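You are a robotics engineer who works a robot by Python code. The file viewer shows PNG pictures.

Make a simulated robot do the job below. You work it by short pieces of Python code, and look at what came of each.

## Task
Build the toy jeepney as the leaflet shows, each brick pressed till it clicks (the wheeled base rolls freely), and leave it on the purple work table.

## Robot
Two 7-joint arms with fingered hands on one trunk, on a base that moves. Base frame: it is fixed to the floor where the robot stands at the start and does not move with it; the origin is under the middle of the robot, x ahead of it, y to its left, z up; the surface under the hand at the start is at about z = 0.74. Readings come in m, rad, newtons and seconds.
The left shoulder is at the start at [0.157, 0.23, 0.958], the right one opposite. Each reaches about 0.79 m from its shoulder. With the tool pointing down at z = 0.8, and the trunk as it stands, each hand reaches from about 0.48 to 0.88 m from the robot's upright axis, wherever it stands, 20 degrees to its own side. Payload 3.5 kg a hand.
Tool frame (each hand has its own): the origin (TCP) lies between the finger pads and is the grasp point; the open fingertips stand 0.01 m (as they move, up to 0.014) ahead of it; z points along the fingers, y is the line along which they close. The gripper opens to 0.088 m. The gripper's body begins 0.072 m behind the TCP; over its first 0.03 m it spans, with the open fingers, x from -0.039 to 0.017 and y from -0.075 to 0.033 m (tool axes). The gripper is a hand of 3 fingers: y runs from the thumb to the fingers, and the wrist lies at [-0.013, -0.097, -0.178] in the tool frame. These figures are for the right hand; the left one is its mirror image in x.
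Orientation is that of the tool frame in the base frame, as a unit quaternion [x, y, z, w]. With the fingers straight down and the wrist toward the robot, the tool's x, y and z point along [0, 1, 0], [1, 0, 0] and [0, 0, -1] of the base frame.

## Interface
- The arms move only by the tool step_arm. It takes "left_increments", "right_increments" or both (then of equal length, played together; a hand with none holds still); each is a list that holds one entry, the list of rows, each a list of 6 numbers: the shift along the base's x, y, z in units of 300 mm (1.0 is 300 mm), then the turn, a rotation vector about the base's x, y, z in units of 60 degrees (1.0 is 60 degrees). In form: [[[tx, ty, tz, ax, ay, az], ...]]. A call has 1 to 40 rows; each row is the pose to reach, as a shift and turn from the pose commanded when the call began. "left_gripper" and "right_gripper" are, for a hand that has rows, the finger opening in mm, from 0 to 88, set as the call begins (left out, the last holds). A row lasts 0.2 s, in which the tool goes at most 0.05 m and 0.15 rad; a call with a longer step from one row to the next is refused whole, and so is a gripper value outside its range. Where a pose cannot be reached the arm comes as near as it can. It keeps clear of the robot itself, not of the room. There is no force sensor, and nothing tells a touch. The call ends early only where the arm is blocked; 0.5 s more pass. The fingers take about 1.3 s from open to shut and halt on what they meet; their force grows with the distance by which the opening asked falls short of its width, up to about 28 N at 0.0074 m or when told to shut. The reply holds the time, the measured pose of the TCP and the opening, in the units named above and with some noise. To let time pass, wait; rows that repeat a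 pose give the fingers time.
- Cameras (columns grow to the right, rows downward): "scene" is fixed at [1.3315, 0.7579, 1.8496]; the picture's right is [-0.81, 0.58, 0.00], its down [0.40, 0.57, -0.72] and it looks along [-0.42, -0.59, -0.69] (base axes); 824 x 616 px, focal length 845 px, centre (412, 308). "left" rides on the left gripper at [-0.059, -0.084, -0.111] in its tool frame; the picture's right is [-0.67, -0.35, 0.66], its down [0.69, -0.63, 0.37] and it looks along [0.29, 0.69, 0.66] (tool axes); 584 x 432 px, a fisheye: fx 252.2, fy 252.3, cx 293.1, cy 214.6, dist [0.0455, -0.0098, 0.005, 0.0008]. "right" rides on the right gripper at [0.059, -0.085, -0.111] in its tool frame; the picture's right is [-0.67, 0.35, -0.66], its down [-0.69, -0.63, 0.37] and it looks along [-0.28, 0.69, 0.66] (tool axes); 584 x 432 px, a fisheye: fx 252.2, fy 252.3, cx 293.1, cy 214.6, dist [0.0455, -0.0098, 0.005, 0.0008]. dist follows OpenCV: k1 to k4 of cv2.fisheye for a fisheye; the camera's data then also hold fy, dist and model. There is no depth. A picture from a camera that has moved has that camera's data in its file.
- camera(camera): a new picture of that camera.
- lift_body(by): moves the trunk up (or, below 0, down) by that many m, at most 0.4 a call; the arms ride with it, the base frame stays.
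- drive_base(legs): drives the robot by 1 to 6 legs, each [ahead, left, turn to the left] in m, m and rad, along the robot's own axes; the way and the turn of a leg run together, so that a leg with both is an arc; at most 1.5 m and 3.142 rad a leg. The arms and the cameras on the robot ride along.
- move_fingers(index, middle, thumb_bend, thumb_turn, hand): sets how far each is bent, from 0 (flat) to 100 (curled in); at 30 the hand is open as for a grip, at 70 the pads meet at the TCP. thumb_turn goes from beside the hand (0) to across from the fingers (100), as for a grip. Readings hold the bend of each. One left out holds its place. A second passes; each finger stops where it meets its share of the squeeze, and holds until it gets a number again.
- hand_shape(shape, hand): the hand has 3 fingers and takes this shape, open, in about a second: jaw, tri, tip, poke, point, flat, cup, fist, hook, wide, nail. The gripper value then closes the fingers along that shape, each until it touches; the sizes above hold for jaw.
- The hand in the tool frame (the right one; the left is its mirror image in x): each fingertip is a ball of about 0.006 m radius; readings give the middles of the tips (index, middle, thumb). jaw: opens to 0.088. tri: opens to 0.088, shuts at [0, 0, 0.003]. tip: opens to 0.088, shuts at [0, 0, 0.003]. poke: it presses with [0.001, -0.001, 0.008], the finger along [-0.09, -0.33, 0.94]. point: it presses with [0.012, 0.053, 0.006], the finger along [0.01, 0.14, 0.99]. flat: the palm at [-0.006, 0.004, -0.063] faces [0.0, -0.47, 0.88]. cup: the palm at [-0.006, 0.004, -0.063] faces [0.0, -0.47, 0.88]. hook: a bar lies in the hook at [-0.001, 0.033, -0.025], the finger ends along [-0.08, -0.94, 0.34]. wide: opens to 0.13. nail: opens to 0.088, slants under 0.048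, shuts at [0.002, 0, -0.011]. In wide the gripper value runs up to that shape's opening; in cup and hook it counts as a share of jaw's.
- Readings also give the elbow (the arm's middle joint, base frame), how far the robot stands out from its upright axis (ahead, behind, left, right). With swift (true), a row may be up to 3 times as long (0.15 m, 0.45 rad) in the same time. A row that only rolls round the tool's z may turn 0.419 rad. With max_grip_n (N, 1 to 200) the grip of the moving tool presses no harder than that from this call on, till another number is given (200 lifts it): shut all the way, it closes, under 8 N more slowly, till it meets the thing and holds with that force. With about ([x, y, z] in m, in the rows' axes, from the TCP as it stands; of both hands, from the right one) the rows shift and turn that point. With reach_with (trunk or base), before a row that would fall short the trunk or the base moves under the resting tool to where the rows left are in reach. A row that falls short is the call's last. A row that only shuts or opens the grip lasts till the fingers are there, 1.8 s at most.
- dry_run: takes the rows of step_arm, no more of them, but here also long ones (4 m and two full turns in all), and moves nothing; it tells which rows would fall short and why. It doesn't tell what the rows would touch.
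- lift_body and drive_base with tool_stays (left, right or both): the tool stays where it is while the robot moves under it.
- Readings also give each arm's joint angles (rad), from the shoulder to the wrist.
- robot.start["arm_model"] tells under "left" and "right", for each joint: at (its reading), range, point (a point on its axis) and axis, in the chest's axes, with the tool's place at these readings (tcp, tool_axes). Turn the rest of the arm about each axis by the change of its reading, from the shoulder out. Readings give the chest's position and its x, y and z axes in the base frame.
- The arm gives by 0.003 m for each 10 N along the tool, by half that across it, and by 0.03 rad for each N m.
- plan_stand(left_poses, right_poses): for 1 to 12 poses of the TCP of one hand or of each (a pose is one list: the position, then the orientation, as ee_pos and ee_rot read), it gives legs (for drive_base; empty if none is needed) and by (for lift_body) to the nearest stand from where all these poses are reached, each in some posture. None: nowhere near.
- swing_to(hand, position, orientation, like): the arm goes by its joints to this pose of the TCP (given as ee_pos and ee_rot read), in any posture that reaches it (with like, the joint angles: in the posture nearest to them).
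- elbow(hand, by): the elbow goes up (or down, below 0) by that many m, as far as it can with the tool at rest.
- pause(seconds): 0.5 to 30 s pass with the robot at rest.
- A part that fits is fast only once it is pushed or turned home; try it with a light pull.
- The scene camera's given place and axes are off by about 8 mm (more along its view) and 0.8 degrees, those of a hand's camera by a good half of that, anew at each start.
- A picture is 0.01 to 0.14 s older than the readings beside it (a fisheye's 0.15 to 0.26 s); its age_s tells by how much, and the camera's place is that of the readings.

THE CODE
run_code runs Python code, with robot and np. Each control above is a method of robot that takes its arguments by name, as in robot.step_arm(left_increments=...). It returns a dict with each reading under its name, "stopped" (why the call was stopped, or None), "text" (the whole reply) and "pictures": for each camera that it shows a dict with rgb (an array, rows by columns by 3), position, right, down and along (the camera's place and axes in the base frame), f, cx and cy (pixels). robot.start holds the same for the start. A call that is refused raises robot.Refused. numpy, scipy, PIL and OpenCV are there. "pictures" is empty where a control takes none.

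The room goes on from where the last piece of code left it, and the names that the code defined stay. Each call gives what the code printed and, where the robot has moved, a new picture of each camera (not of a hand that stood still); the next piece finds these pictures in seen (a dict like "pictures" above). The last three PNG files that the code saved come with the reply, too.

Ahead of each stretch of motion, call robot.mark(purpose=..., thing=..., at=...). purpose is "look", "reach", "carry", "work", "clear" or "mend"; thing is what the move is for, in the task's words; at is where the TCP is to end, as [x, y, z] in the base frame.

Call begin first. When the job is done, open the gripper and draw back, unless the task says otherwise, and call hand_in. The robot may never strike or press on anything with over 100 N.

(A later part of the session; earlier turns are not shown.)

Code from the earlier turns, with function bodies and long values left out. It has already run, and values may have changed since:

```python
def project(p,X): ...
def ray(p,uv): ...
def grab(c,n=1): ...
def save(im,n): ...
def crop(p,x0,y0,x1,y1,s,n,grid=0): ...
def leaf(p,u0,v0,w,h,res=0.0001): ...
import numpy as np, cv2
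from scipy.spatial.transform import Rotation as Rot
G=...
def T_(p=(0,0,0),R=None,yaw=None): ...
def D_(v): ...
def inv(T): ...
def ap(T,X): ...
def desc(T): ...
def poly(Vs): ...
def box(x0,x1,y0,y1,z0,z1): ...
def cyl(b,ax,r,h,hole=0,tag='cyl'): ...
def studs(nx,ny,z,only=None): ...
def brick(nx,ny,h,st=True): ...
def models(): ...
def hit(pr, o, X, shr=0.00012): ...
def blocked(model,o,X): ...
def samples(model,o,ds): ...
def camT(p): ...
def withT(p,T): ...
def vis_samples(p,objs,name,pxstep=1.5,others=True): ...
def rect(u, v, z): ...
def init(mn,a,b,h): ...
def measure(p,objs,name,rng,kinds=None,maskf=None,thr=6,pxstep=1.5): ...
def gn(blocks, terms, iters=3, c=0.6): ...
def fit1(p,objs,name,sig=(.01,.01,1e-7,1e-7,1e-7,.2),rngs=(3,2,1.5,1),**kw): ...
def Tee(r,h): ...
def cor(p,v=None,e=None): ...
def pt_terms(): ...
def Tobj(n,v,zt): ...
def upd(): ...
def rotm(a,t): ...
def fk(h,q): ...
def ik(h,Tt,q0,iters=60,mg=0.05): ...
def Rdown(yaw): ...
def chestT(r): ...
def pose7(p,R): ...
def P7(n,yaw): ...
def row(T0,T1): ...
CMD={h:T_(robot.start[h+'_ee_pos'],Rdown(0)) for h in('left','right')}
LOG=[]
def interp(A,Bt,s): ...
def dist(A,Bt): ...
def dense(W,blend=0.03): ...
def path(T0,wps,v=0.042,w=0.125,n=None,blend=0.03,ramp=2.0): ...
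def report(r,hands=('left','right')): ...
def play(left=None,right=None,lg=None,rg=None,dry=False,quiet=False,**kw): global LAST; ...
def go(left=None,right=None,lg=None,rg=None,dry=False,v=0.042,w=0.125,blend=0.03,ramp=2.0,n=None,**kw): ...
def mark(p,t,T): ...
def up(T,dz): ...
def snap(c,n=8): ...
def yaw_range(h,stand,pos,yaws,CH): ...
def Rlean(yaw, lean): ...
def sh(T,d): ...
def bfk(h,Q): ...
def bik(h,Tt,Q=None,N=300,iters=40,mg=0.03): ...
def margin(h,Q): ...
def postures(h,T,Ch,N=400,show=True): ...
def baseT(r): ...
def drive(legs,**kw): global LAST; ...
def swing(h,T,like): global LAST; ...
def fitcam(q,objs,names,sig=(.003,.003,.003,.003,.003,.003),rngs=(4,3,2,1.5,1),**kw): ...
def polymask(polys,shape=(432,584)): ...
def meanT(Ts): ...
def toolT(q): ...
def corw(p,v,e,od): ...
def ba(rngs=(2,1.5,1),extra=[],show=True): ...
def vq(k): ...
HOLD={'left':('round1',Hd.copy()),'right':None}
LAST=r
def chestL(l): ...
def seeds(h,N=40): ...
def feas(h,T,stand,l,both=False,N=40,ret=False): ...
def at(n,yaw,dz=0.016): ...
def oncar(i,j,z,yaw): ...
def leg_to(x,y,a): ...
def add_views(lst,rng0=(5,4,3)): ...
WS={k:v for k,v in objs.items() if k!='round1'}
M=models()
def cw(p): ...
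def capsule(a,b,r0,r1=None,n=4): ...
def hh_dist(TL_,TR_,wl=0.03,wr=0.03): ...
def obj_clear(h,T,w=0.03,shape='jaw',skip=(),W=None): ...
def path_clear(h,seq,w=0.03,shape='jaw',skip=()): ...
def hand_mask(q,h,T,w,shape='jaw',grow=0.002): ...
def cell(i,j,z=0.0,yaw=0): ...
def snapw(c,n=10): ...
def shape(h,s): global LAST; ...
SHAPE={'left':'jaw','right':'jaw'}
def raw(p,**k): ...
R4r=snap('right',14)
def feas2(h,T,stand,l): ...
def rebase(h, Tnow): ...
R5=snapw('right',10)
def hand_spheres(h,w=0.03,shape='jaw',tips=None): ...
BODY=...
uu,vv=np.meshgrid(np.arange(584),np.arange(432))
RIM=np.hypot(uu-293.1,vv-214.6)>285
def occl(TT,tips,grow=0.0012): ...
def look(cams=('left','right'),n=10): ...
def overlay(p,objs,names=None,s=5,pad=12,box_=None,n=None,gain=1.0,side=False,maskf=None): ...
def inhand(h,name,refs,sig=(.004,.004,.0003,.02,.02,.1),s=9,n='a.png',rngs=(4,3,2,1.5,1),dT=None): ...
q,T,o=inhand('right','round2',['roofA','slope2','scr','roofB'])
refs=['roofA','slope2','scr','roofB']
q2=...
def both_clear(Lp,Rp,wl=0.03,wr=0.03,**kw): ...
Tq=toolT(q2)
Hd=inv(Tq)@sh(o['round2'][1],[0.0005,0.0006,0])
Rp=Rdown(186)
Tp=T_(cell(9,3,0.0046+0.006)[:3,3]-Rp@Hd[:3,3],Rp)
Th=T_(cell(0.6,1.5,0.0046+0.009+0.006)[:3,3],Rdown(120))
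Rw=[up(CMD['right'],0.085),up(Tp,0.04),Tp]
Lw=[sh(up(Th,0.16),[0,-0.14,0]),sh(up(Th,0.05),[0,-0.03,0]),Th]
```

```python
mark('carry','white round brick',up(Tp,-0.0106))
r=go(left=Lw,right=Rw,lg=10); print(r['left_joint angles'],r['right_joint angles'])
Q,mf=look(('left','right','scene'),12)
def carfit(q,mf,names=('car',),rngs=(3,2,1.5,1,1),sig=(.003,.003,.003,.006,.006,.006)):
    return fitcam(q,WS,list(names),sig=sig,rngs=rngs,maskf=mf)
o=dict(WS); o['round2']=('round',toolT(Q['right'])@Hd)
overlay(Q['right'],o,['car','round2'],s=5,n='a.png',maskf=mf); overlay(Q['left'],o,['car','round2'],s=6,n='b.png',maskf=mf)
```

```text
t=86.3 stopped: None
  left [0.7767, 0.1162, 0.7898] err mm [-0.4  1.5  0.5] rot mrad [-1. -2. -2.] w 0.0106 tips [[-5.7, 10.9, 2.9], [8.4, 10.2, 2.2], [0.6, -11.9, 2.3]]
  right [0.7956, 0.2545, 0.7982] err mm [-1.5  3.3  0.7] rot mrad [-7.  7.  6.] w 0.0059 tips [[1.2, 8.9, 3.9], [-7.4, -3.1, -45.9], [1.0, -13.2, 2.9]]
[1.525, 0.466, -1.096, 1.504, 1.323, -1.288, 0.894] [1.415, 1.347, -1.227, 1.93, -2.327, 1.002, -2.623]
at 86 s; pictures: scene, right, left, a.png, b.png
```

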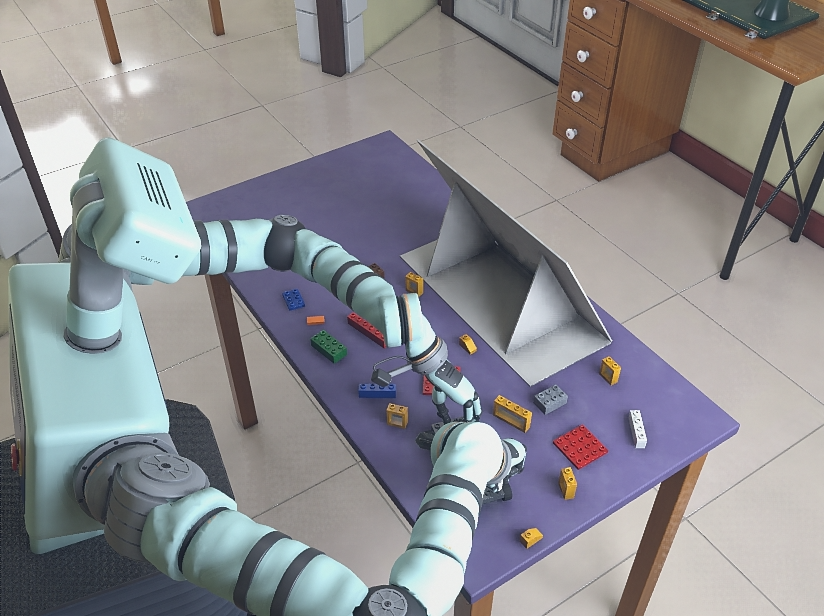

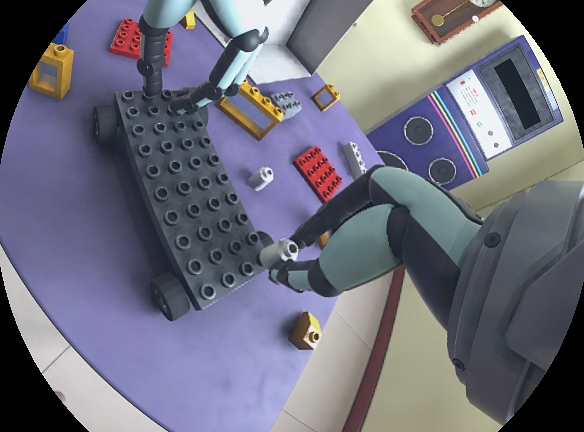

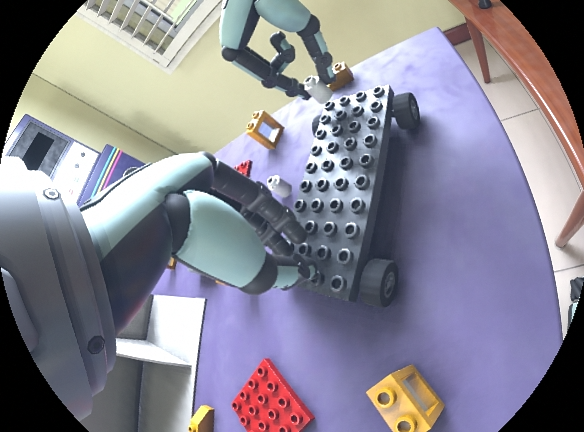

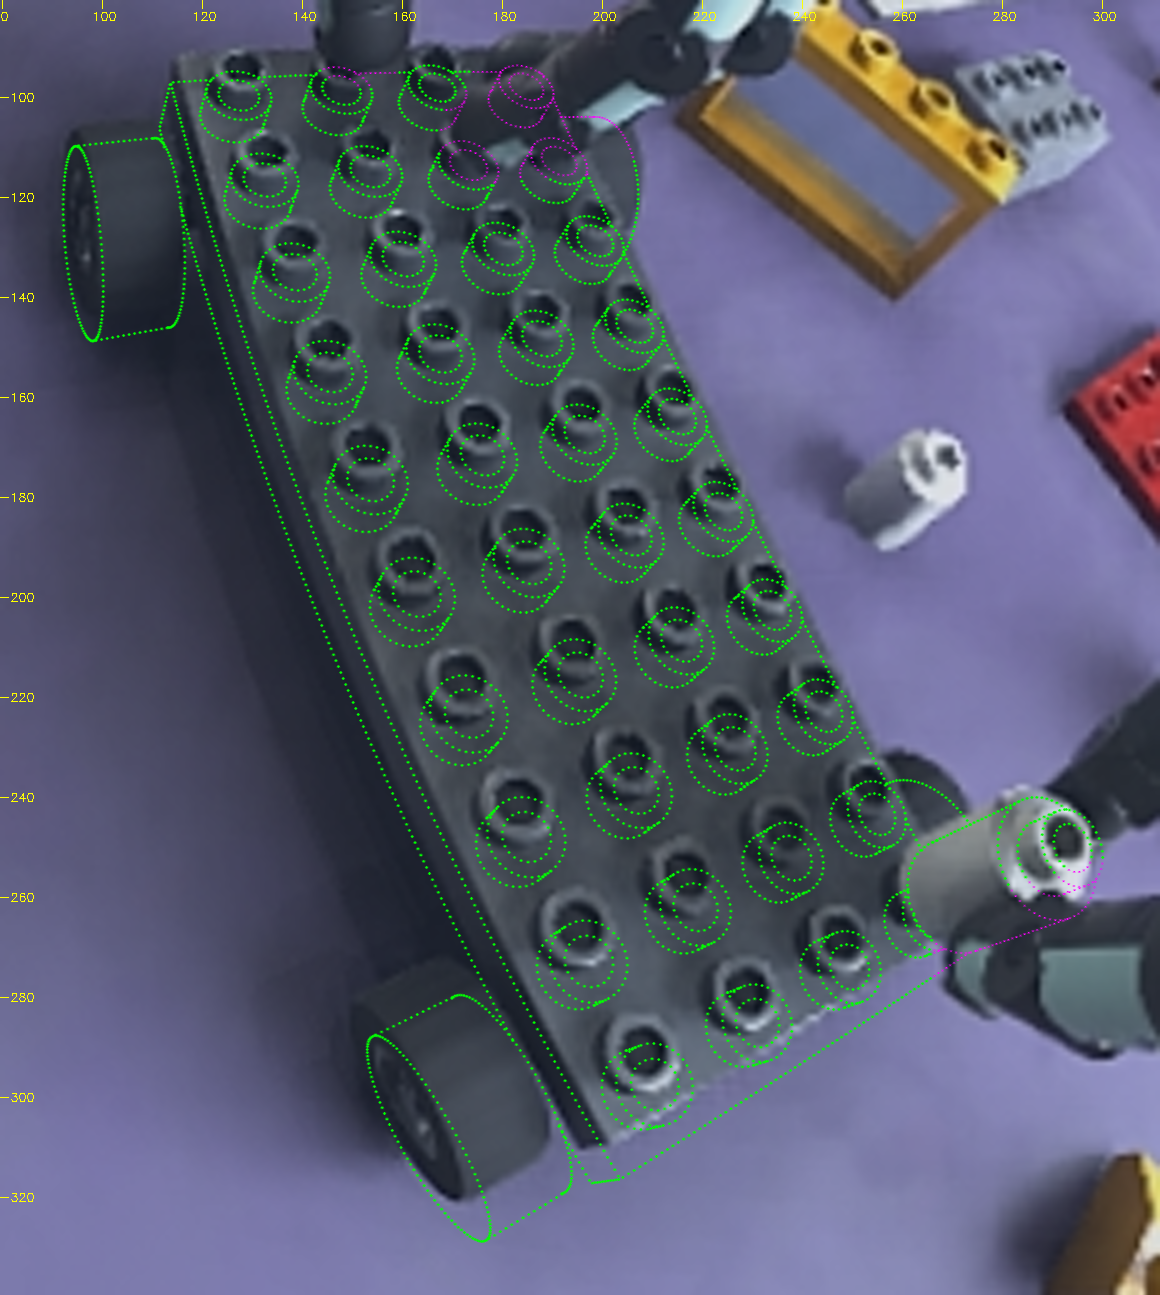

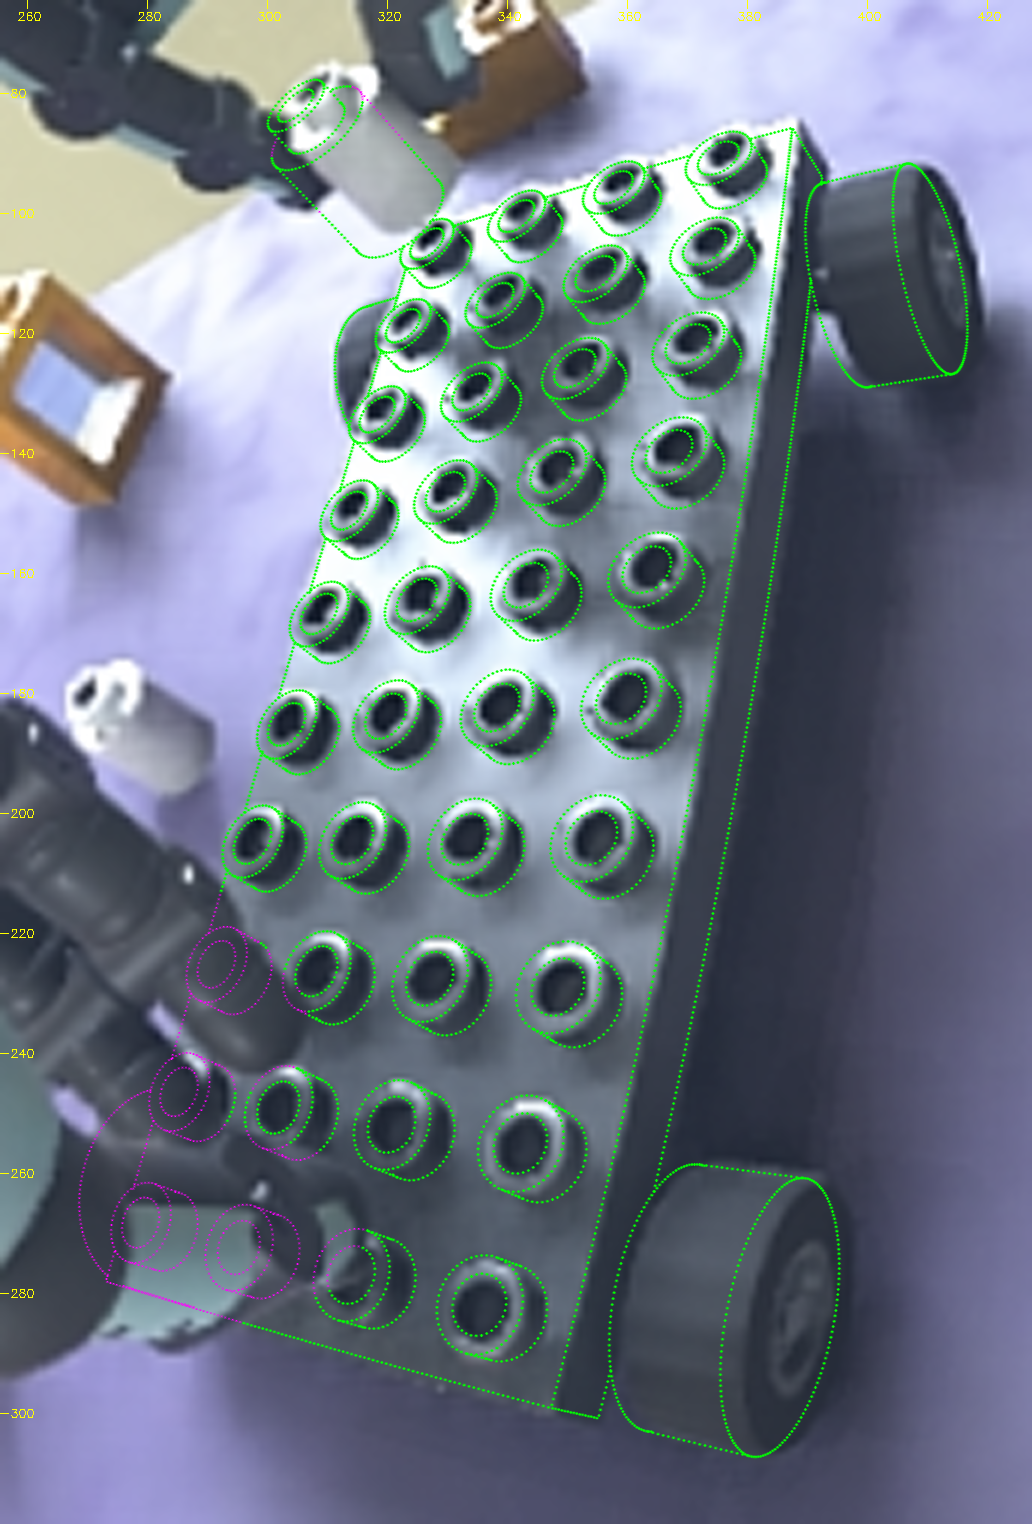

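```python
def shift_search(q,objs,names,mf=None,rad=9):
    im=q['rgbf']; im=np.sqrt(np.maximum(im,0))*16; gx=cv2.Sobel(im,cv2.CV_32F,1,0,ksize=3)/8; gy=cv2.Sobel(im,cv2.CV_32F,0,1,ksize=3)/8
    UV=[];Nn=[];WW=[]
    for n in names:
        X,Tn,K=vis_samples(q,objs,n,2.0); T=objs[n][1]; k=~np.char.startswith(K,'wheel')&(K!='stud_bot'); X,Tn=X[k],Tn[k]
        if not len(X): continue
        W=ap(T,X); uv=project(q,W); t=project(q,ap(T,X+Tn*1e-4))-uv; t/=np.linalg.norm(t,axis=1)[:,None]+1e-12
        h,w=im.shape[:2]; ok=(uv[:,0]>rad+1)&(uv[:,0]<w-rad-2)&(uv[:,1]>rad+1)&(uv[:,1]<h-rad-2)
        if q.get('mask') is not None: ok&=~q['mask'][np.clip(uv[:,1].astype(int),0,h-1),np.clip(uv[:,0].astype(int),0,w-1)]
        if mf: ok&=~mf(q,W)
        UV.append(uv[ok]);Nn.append(np.c_[-t[:,1],t[:,0]][ok]);WW.append(W[ok])
    UV=np.vstack(UV);Nn=np.vstack(Nn);WW=np.vstack(WW); d=np.arange(-rad,rad+.1,0.75); dx,dy=[a.ravel() for a in np.meshgrid(d,d)]
    mx=(UV[:,0,None]+dx).astype(np.float32); my=(UV[:,1,None]+dy).astype(np.float32)
    a=cv2.remap(gx,mx,my,cv2.INTER_LINEAR); b=cv2.remap(gy,mx,my,cv2.INTER_LINEAR)
    gn_=np.linalg.norm(a*Nn[:,0,None,None]+b*Nn[:,1,None,None],axis=2); gt=np.linalg.norm(-a*Nn[:,1,None,None]+b*Nn[:,0,None,None],axis=2)
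    sc=((gn_-gt)/(np.hypot(gn_,gt)+12)).mean(0); k=sc.argmax()
    return np.array([dx[k],dy[k]]),WW,UV,sc[k]
def locate(q,names,mf=None,W=None,rad=9,sig=(.003,.003,.003,.006,.006,.006)):
    W=WS if W is None else W; q0=q
    for it in range(2):
        s,WW,UV,sc=shift_search(q,W,names,mf,rad if it==0 else 3); c=WW.mean(0)
        d0=ray(q,project(q,c)); d1=ray(q,project(q,c)+s); q=withT(q,sh(camT(q),-(d1-d0)*np.linalg.norm(c-q['position'])))
        q,b=fitcam(q,W,names,sig=sig,rngs=(2,1.5,1) if it==0 else (1.2,1),maskf=mf)
    ms=[measure(q,W,n,1.5,maskf=mf) for n in names]; off=np.concatenate([m['off'] for m in ms if m is not None])
    q['fit']=(len(off),round(float(np.median(np.abs(off))),2),round(float(sc),2)); return q
def mfQ(Q): 
    TT={h:(toolT(Q[h]) if h in Q else CMD[h]) for h in('left','right')}
    return occl(TT,{h:LAST[h+'_fingertips'] for h in TT})
Q0=dict(Q)
for h in('left','right'):
    Q[h]=locate(Q0[h],['car'],mf); print(h,Q[h]['fit'],'\n given',desc(toolT(Q0[h])),'\n seen ',desc(toolT(Q[h])),'\n cmd  ',desc(CMD[h]))
mf=mfQ(Q); o=dict(WS); o['round2']=('round',toolT(Q['right'])@Hd); tgt=cell(9,3)
print('prior',desc(inv(tgt)@o['round2'][1]))
b,st=fit1([Q['left'],Q['right']],o,'round2',sig=(.002,.002,.002,.04,.04,1e-7),rngs=(2,1.5,1,1),maskf=mf); print(st,(b['sd']*1000).round(2)); print('fit  ',desc(inv(tgt)@o['round2'][1]))
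print('in hand',desc(inv(toolT(Q['right']))@o['round2'][1]))
overlay(Q['right'],o,['car','round2'],s=9,box_=(215,215,325,305),n='a.png',maskf=mf,side=True); overlay(Q['left'],o,['car','round2'],s=9,box_=(280,60,380,140),n='b.png',maskf=mf,side=True)
```

```text
left (2997, 0.34, 0.44) 
 given mm[778.27 115.38 789.86] yaw -150.18 pitch -0.01 roll -179.92 
 seen  mm[777.34 116.10 788.61] yaw -149.79 pitch -0.02 roll -179.63 
 cmd   mm[777.10 114.70 789.26] yaw -150.00 pitch 0.00 roll -180.00
right (3191, 0.32, 0.44) 
 given mm[797.44 249.71 799.20] yaw -83.69 pitch -0.40 roll 179.64 
 seen  mm[799.33 253.09 798.68] yaw -83.51 pitch -0.12 roll 179.92 
 cmd   mm[797.05 251.16 797.52] yaw -84.00 pitch 0.00 roll 180.00
prior mm[2.51 -1.56 11.76] yaw -77.10 pitch 0.62 roll 0.01
[(117, 118, 0.31), (111, 113, 0.33)] [ 0.26  0.22  0.23 12.63 13.42  0.  ]
fit   mm[1.28 -2.04 11.24] yaw -77.09 pitch -0.74 roll -0.42
in hand mm[2.61 0.62 17.78] yaw -78.06 pitch 0.79 roll 179.72
at 86 s; pictures: a.png, b.png
```

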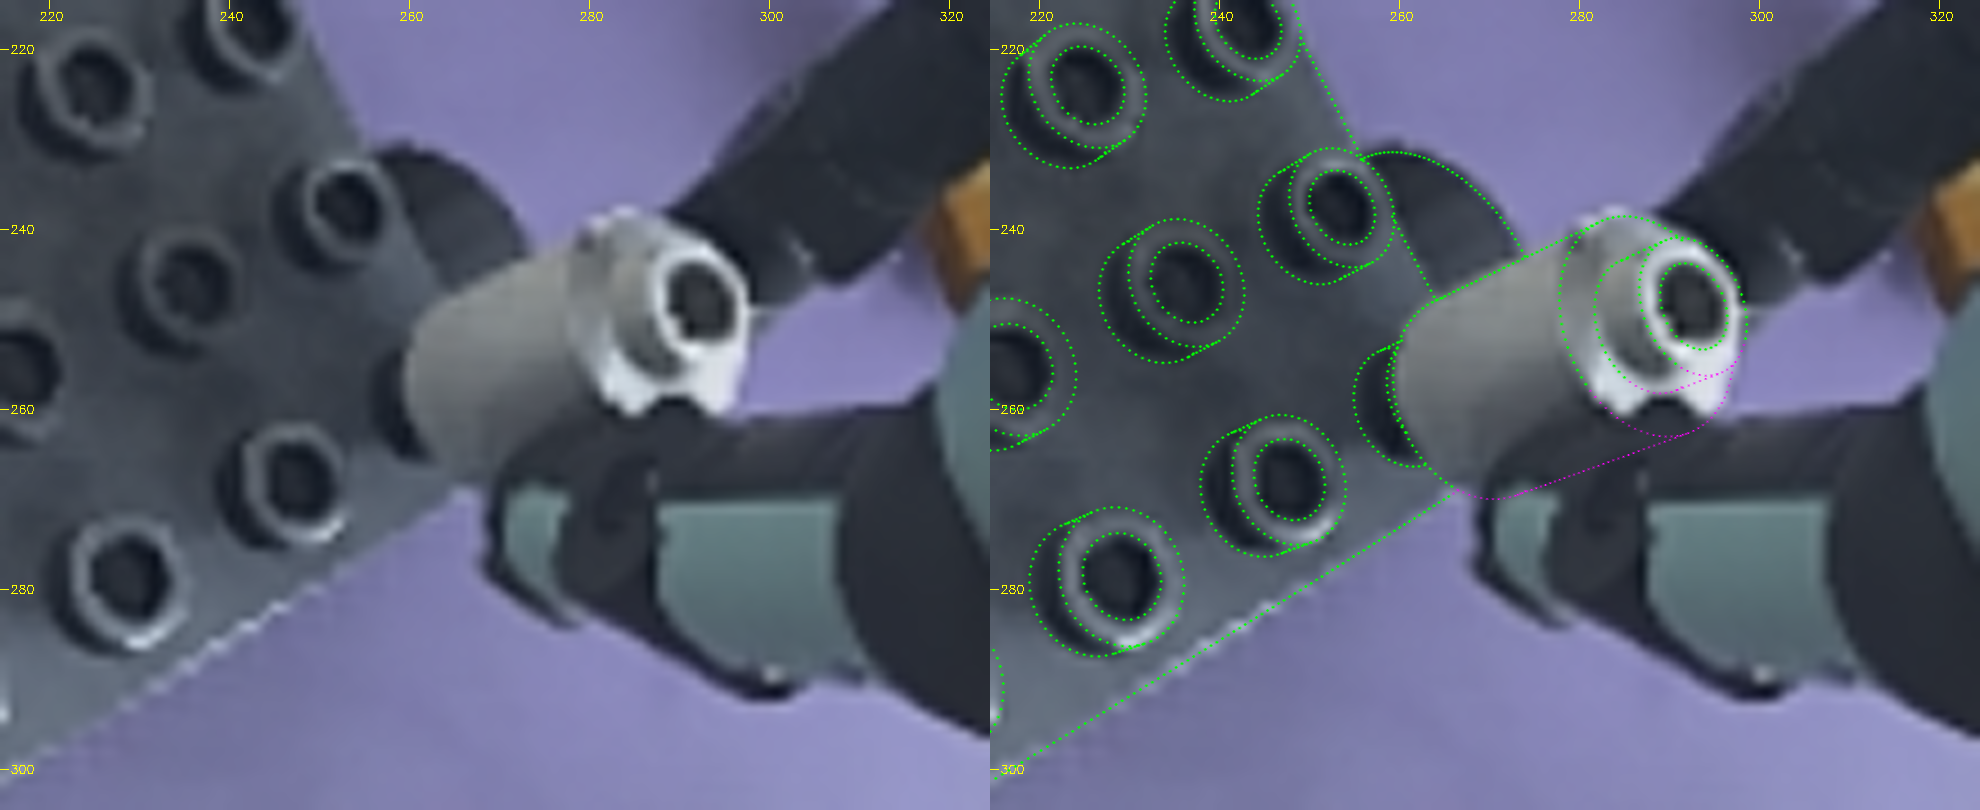

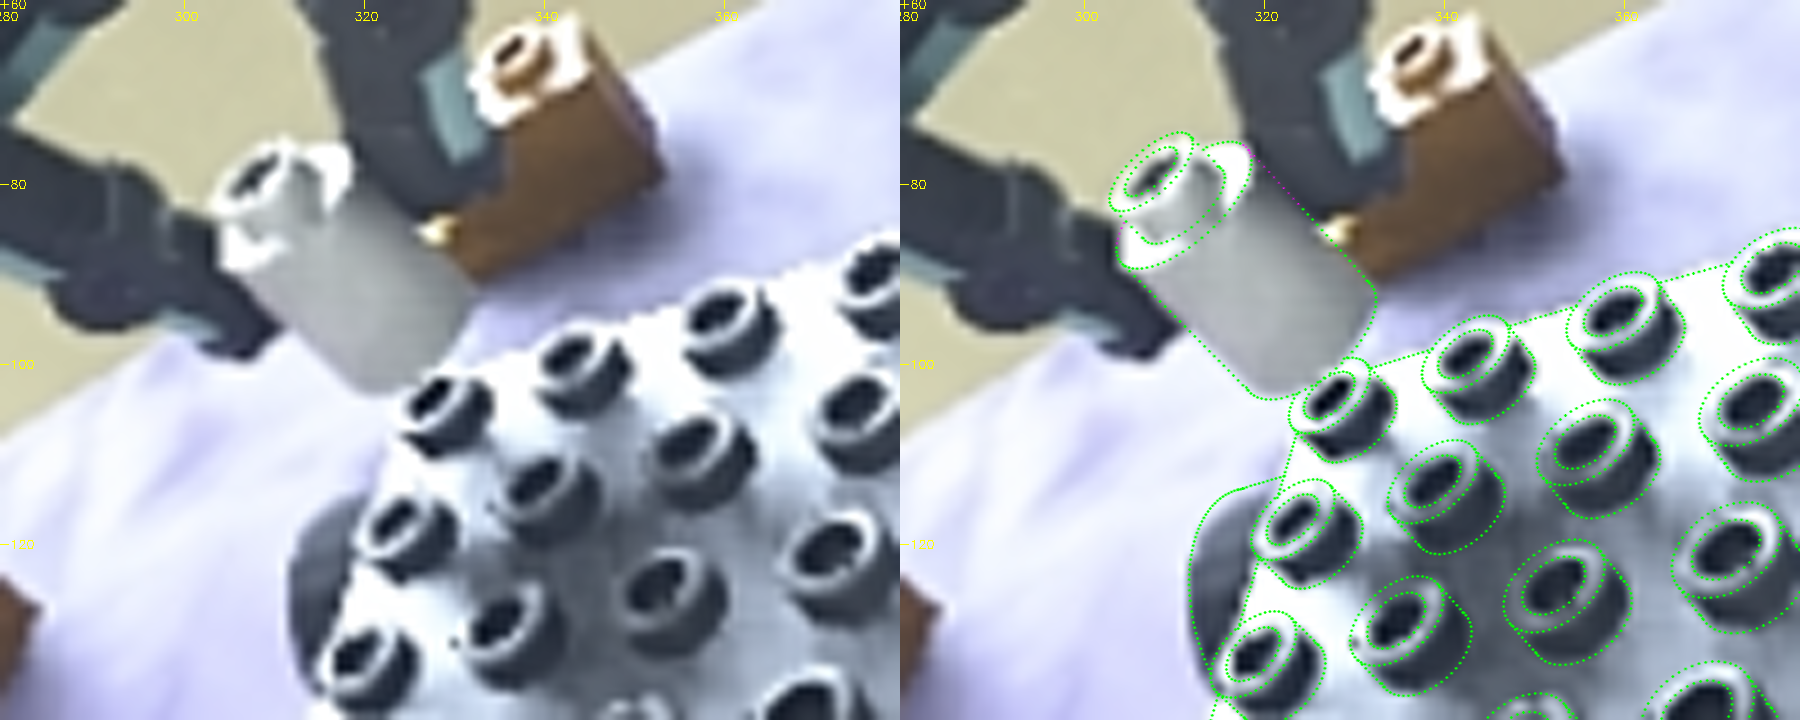

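```python
def ball_gap(c,r=0.0055):
    # height a ball (car frame) can sink until it meets the deck or a stud
    best=r if abs(c[0])<0.08 and abs(c[1])<0.032 else -1
    for i in range(10):
        for j in range(4):
            d=np.hypot(c[0]-(i-4.5)*.016,c[1]-(j-1.5)*.016); e=max(d-G['SR'],G['HR']-d,0)
            if e<r: best=max(best,G['SH']+np.sqrt(r*r-e*e))
    return c[2]-best
TLn=toolT(Q['left']); cs=ap(inv(WS['car'][1])@TLn,LAST['left_fingertips']); gaps=[ball_gap(c) for c in cs]; print((cs*1000).round(1),np.round(gaps,4))
def fix(h,o,name,tgt,z,rot=False,ant=(0,0)):
    # tool pose that brings the held part to height z over its target
    Tn=toolT(Q[h]); P=o[name][1]; want=tgt@T_([ant[0],ant[1],z])
    if rot: D=want@inv(P); Tw=D@Tn
    else: Tw=sh(Tn,want[:3,3]-P[:3,3])
    return T_(CMD[h][:3,3]+Tw[:3,3]-Tn[:3,3],Tw[:3,:3]@Tn[:3,:3].T@CMD[h][:3,:3])
Tr=fix('right',o,'round2',tgt,0.0053,ant=(0.0004,0)); Tl=up(CMD['left'],-min(gaps)-0.0003)
mark('work','white round brick',up(Tr,-0.0053))
before={h:(toolT(Q[h]),CMD[h].copy()) for h in CMD}
r=play(left=path(CMD['left'],[Tl],n=3,ramp=0),right=[interp(CMD['right'],Tr,s) for s in(0.55,0.9,1.0)])
def see(h,name,tgt,cams=('left','right'),refs=('car',),sig=(.002,.002,.002,.04,.04,1e-7),n=10,show=True,rngs=(2.5,2,1.5,1,1),s=9):
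    global Q,mf,o
    Q,mf=look(cams,n)
    for c in cams:
        if c in CMD:
            q=Q[c]; Q[c]=locate(q,refs,mf); e=(toolT(Q[c])[:3,3]-CMD[c][:3,3])*1000
            print(c,Q[c]['fit'],'seen-cmd',e.round(2),(Rot.from_matrix(toolT(Q[c])[:3,:3]@CMD[c][:3,:3].T).as_rotvec()*1000).round(1),'seen-given',((toolT(Q[c])[:3,3]-toolT(q)[:3,3])*1000).round(2))
    mf=mfQ(Q); o=dict(WS); o[name]=(WS[name][0],toolT(Q[h])@HOLD[h][1]); print('prior',desc(inv(tgt)@o[name][1]))
    b,st=fit1([Q[c] for c in cams],o,name,sig=sig,rngs=rngs,maskf=mf); print('fit  ',desc(inv(tgt)@o[name][1]),st,(b['sd']*1000).round(2))
    HOLD[h]=(name,inv(toolT(Q[h]))@o[name][1]); print('in hand',desc(HOLD[h][1]))
    if show: showq(name,cams,refs,s=s)
def showq(name,cams,refs=('car',),s=9,pad=16,oo=None):
    oo=oo or o
    for c,fn in zip(cams,'abc'):
        d=M[oo[name][0]]['dim']; uv=project(Q[c],ap(oo[name][1],[[x*d[0]/2,y*d[1]/2,z*(d[2]+.004)] for x in(-1,1) for y in(-1,1) for z in(0,1)]))
        bx=np.r_[uv.min(0)-pad,uv.max(0)+pad]; ss=min(s if c!='scene' else 14,900/(bx[2]-bx[0]),800/(bx[3]-bx[1]))
        overlay(Q[c],oo,list(dict.fromkeys(list(refs)+[name])),s=ss,box_=bx,n=fn+'.png',maskf=mf,side=True)
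HOLD['right']=('round2',inv(toolT(Q['right']))@o['round2'][1])
for h in before: print(h,'seen-cmd before',((before[h][0][:3,3]-before[h][1][:3,3])*1000).round(2))
see('right','round2',tgt)
```

```text
[[-49.5   4.6  16. ]
 [-60.6  13.4  16.7]
 [-69.3  -8.3  16.7]] [0.0065 0.0071 0.0066]
t=87.3 stopped: None
  left [0.7772, 0.1178, 0.7864] err mm [0.1 3.1 3.9] rot mrad [ 1. -4. -2.] w 0.0111 tips [[-5.7, 10.9, 2.9], [8.4, 10.2, 2.2], [-0.6, -12.0, 3.1]]
  right [0.7934, 0.2536, 0.7939] err mm [-1.4  2.6  2.3] rot mrad [-9.  5.  6.] w 0.0059 tips [[1.2, 8.9, 3.9], [-7.4, -3.1, -45.9], [1.0, -13.2, 2.9]]
left seen-cmd before [ 0.23  1.4  -0.65]
right seen-cmd before [2.28 1.93 1.16]
left (2904, 0.31, 0.43) seen-cmd [0.38 1.09 2.03] [-4.3 -3.1  3.3] seen-given [-1.62 -0.   -0.16]
right (3156, 0.32, 0.46) seen-cmd [ 2.54 -0.71  2.02] [-1.3 -1.7  8. ] seen-given [ 0.74  0.5  -0.27]
prior mm[-1.99 -1.12 6.15] yaw -77.12 pitch -0.89 roll -0.35
fit   mm[-2.04 -1.06 6.03] yaw -77.12 pitch -1.12 roll 0.55 [(121, 121, 0.3), (116, 116, 0.27)] [ 0.26  0.21  0.22 12.32 13.73  0.  ]
in hand mm[2.63 0.69 17.91] yaw -78.06 pitch 1.02 roll -179.39
at 88 s; pictures: scene, right, left, a.png, b.png
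```

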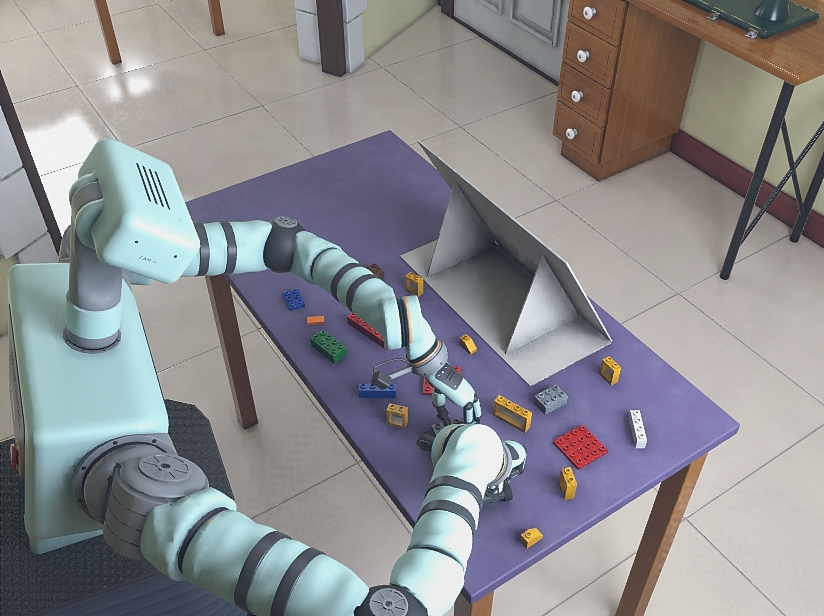

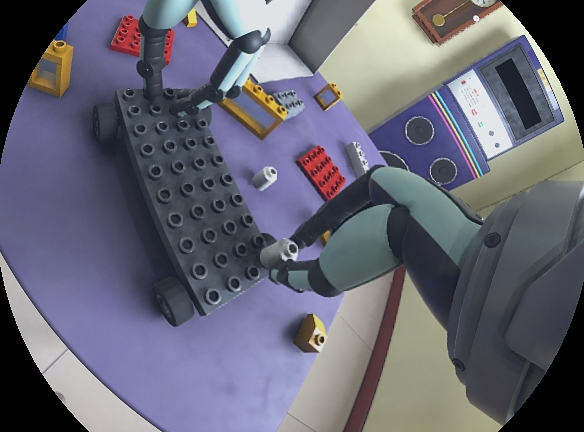

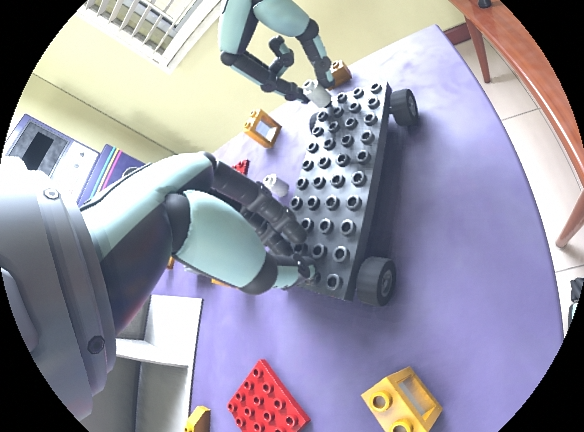

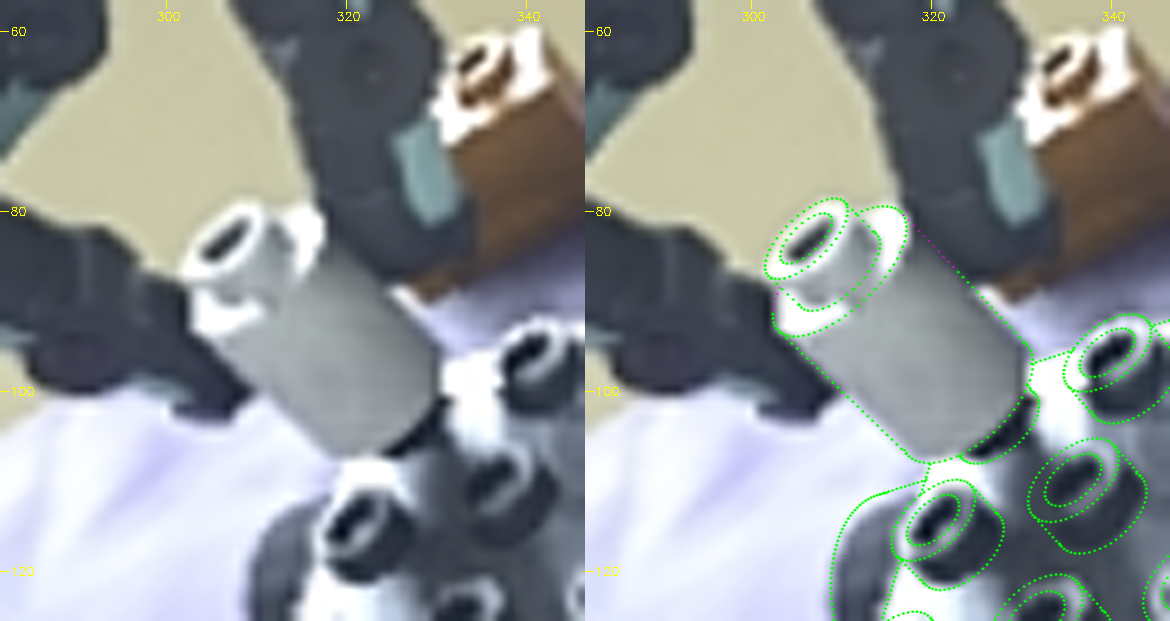

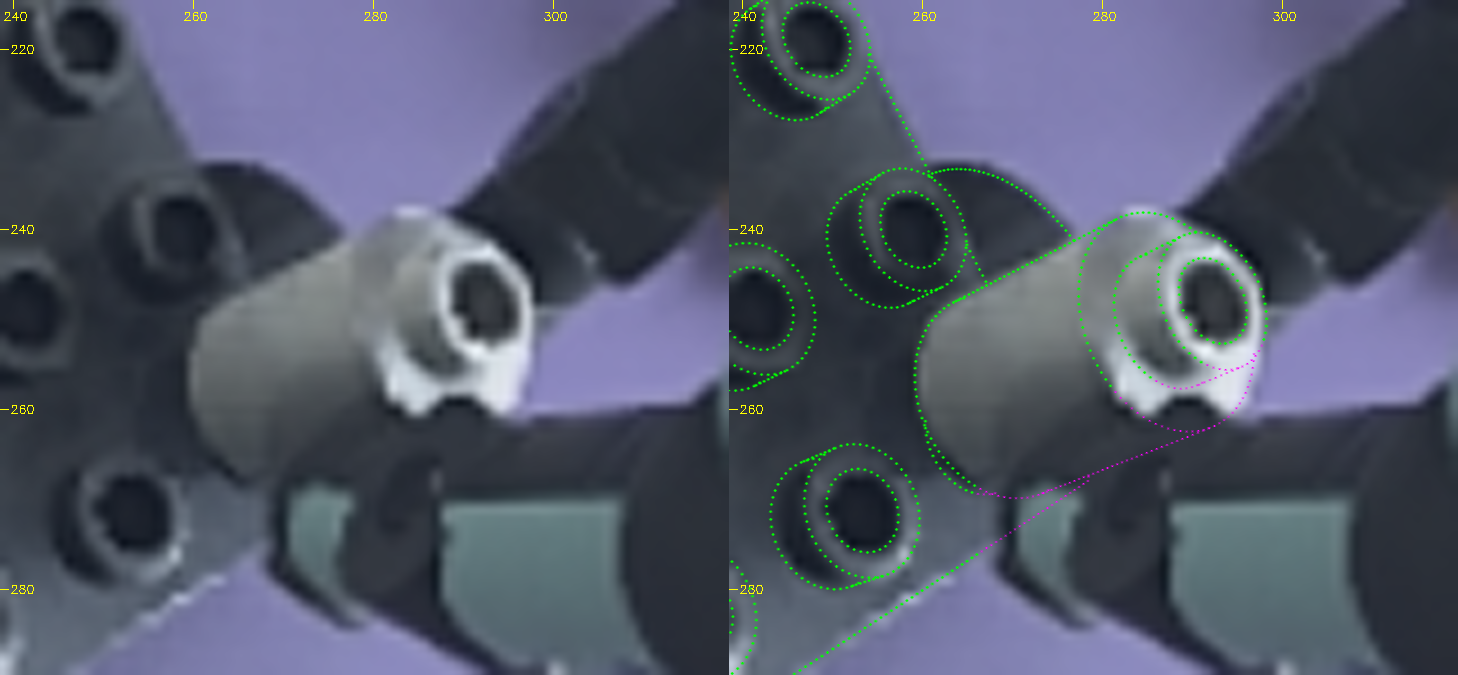

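```python
Q1=dict(Q)
REF={'left':['winA','roofA','winC','r1','slope1'],'right':['winA','scr','r1','roofB','slope1','roofA']}
for lab,QQ in(('before',Q0),('after',Q1)):
    for h in('left','right'):
        mm=mfQ(QQ); qa=locate(QQ[h],['car'],mm); qb=locate(qa,REF[h],mm,rad=4,sig=(.003,.003,.003,.004,.004,.004))
        Tc=camT(qb)@inv(camT(qa))@WS['car'][1]
        print(lab,h,qb['fit'],'tool by statics',desc(toolT(qb)),'| car',desc(Tc))
print(desc(before['right'][1]),desc(CMD['right'])); print(desc(before['left'][1]),desc(CMD['left']))
for k in(-2,-1): print(LOG[k][2]['right_joint angles'],LOG[k][2]['chest position'],LOG[k][2]['chest axes'],LOG[k][2]['robot x, y, heading'])
```

```text
before left (1458, 0.3, 0.46) tool by statics mm[775.94 116.96 789.33] yaw -150.00 pitch 0.12 roll -179.66 | car mm[795.60 174.75 770.51] yaw 71.43 pitch -0.13 roll -0.07
before right (1433, 0.26, 0.35) tool by statics mm[798.65 253.91 798.91] yaw -83.67 pitch -0.41 roll 179.83 | car mm[795.82 174.60 770.30] yaw 71.49 pitch 0.30 roll -0.04
after left (1426, 0.29, 0.47) tool by statics mm[776.48 117.72 785.30] yaw -149.99 pitch 0.18 roll -179.66 | car mm[795.96 175.82 770.54] yaw 71.46 pitch -0.10 roll -0.12
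after right (1426, 0.27, 0.35) tool by statics mm[796.90 252.00 793.63] yaw -83.68 pitch -0.39 roll 179.83 | car mm[795.98 175.52 770.11] yaw 71.52 pitch 0.43 roll 0.14
mm[797.05 251.16 797.52] yaw -84.00 pitch 0.00 roll 180.00 mm[794.84 250.97 791.58] yaw -84.00 pitch 0.00 roll 180.00
mm[777.10 114.70 789.26] yaw -150.00 pitch 0.00 roll -180.00 mm[777.10 114.70 782.47] yaw -150.00 pitch 0.00 roll -180.00
[1.415, 1.347, -1.227, 1.93, -2.327, 1.002, -2.623] [1.2572, -0.0837, 1.0317] [[-0.9316, 0.2131, -0.2944], [-0.2233, -0.9748, 0.0011], [-0.2867, 0.0668, 0.9557]] [1.3157, -0.102, 2.91]
[1.407, 1.335, -1.23, 1.918, -2.335, 0.993, -2.62] [1.2571, -0.0834, 1.0327] [[-0.9319, 0.2131, -0.2934], [-0.2233, -0.9748, 0.0011], [-0.2858, 0.0665, 0.956]] [1.3157, -0.102, 2.91]
at 88 s; pictures: none, as the robot has not moved
```

```python
Tr=fix('right',o,'round2',tgt,0.0053)
r=play(right=[interp(CMD['right'],Tr,s) for s in(0.7,1.0)])
see('right','round2',tgt)
```

```text
t=88.1 stopped: None
  right [0.792, 0.2558, 0.7941] err mm [-2.5  2.6  3.3] rot mrad [-9.  5.  6.] w 0.0059 tips [[1.2, 8.9, 3.9], [-7.4, -3.1, -45.9], [1.0, -13.2, 2.9]]
left (2926, 0.32, 0.42) seen-cmd [0.33 0.89 1.86] [-4.7 -3.2  3.7] seen-given [-1.69 -0.25 -0.3 ]
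right (3165, 0.32, 0.45) seen-cmd [ 2.24 -2.37  2.04] [-1.9 -0.7  8.4] seen-given [ 1.6  -0.54  0.89]
prior mm[-1.69 -0.23 5.32] yaw -77.10 pitch -1.07 roll 0.51
fit   mm[-1.67 -0.20 5.38] yaw -77.10 pitch -0.88 roll 0.65 [(120, 120, 0.28), (114, 116, 0.24)] [ 0.26  0.21  0.22 12.31 13.59  0.  ]
in hand mm[2.60 0.71 17.86] yaw -78.07 pitch 0.83 roll -179.25
at 88 s; pictures: scene, a.png, b.png
```

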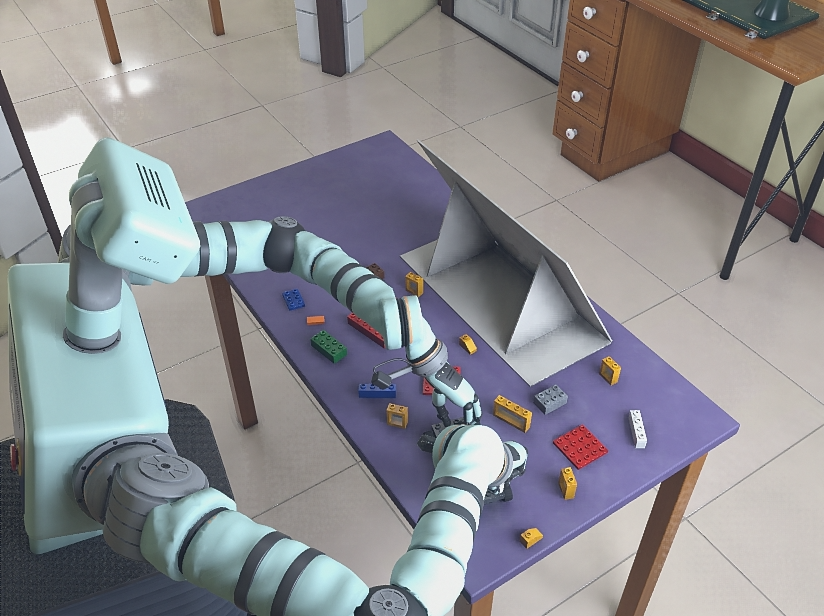

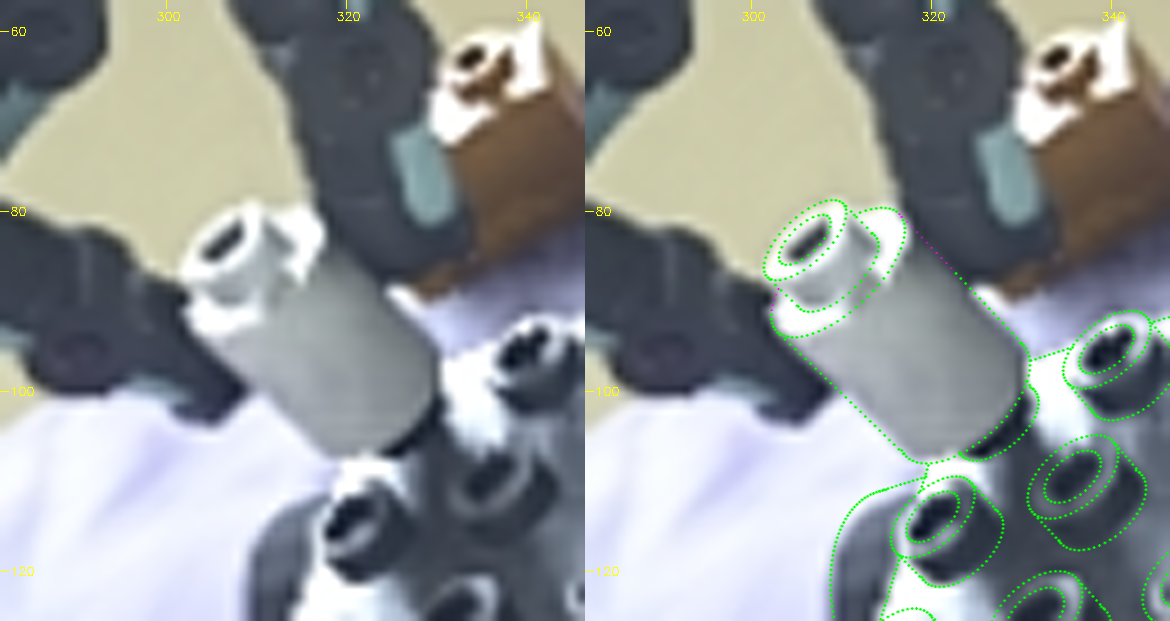

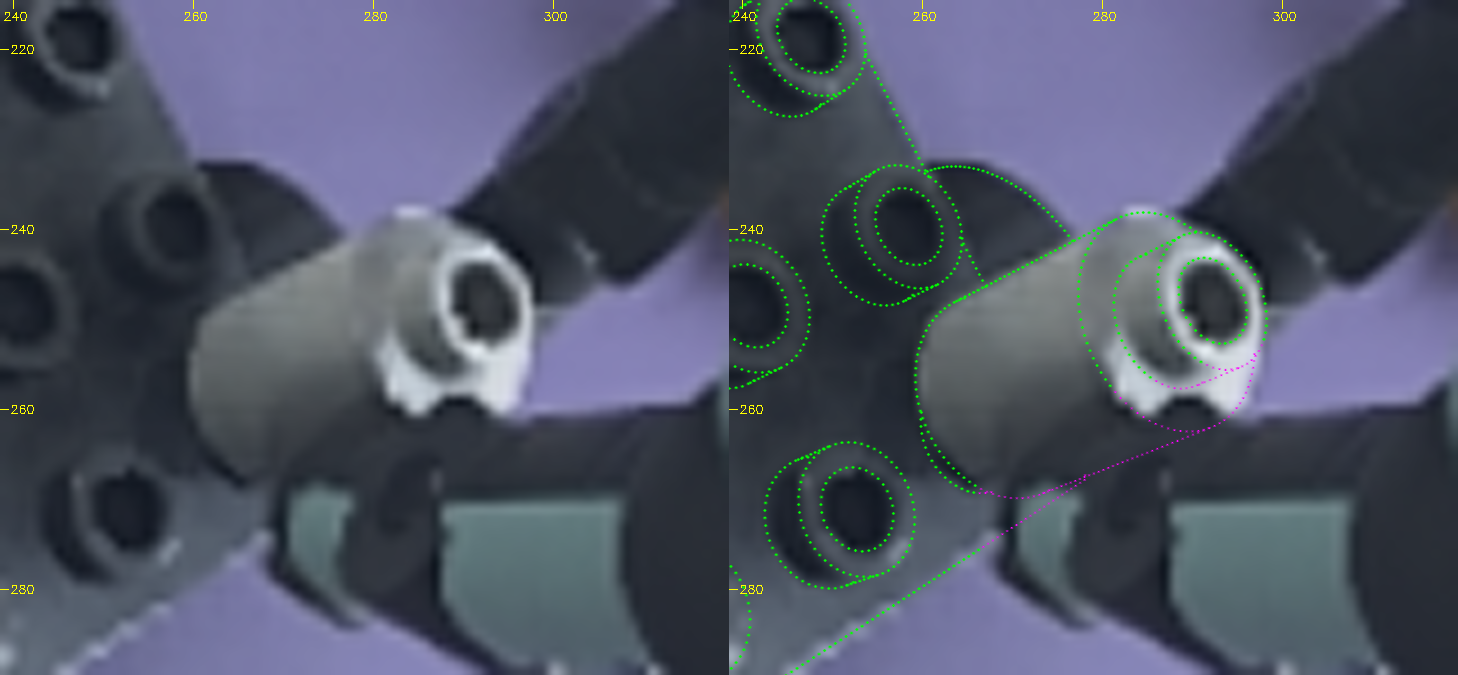

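```python
Tr=fix('right',o,'round2',tgt,0.0050)
r=play(right=[interp(CMD['right'],Tr,s) for s in(0.7,1.0)])
see('right','round2',tgt)
```

```text
t=88.7 stopped: None
  right [0.7937, 0.2571, 0.7923] err mm [-1.1  2.2  1.8] rot mrad [-7.  7.  6.] w 0.0059 tips [[1.2, 8.9, 3.9], [-7.4, -3.1, -45.9], [1.0, -13.2, 2.9]]
left (2914, 0.32, 0.43) seen-cmd [0.6  1.61 1.92] [-3. -2.  3.] seen-given [-1.43  0.42 -0.37]
right (3161, 0.32, 0.45) seen-cmd [ 2.25 -0.26  1.72] [-1.6 -1.2  8.3] seen-given [0.49 0.8  0.76]
prior mm[2.01 0.65 4.68] yaw -77.10 pitch -0.91 roll 0.67
fit   mm[1.95 0.80 4.59] yaw -77.10 pitch -0.77 roll 0.18 [(119, 119, 0.25), (111, 115, 0.26)] [ 0.27  0.21  0.22 12.36 13.76  0.  ]
in hand mm[2.59 0.87 17.96] yaw -78.07 pitch 0.69 roll -179.73
at 89 s; pictures: scene, a.png, b.png
```

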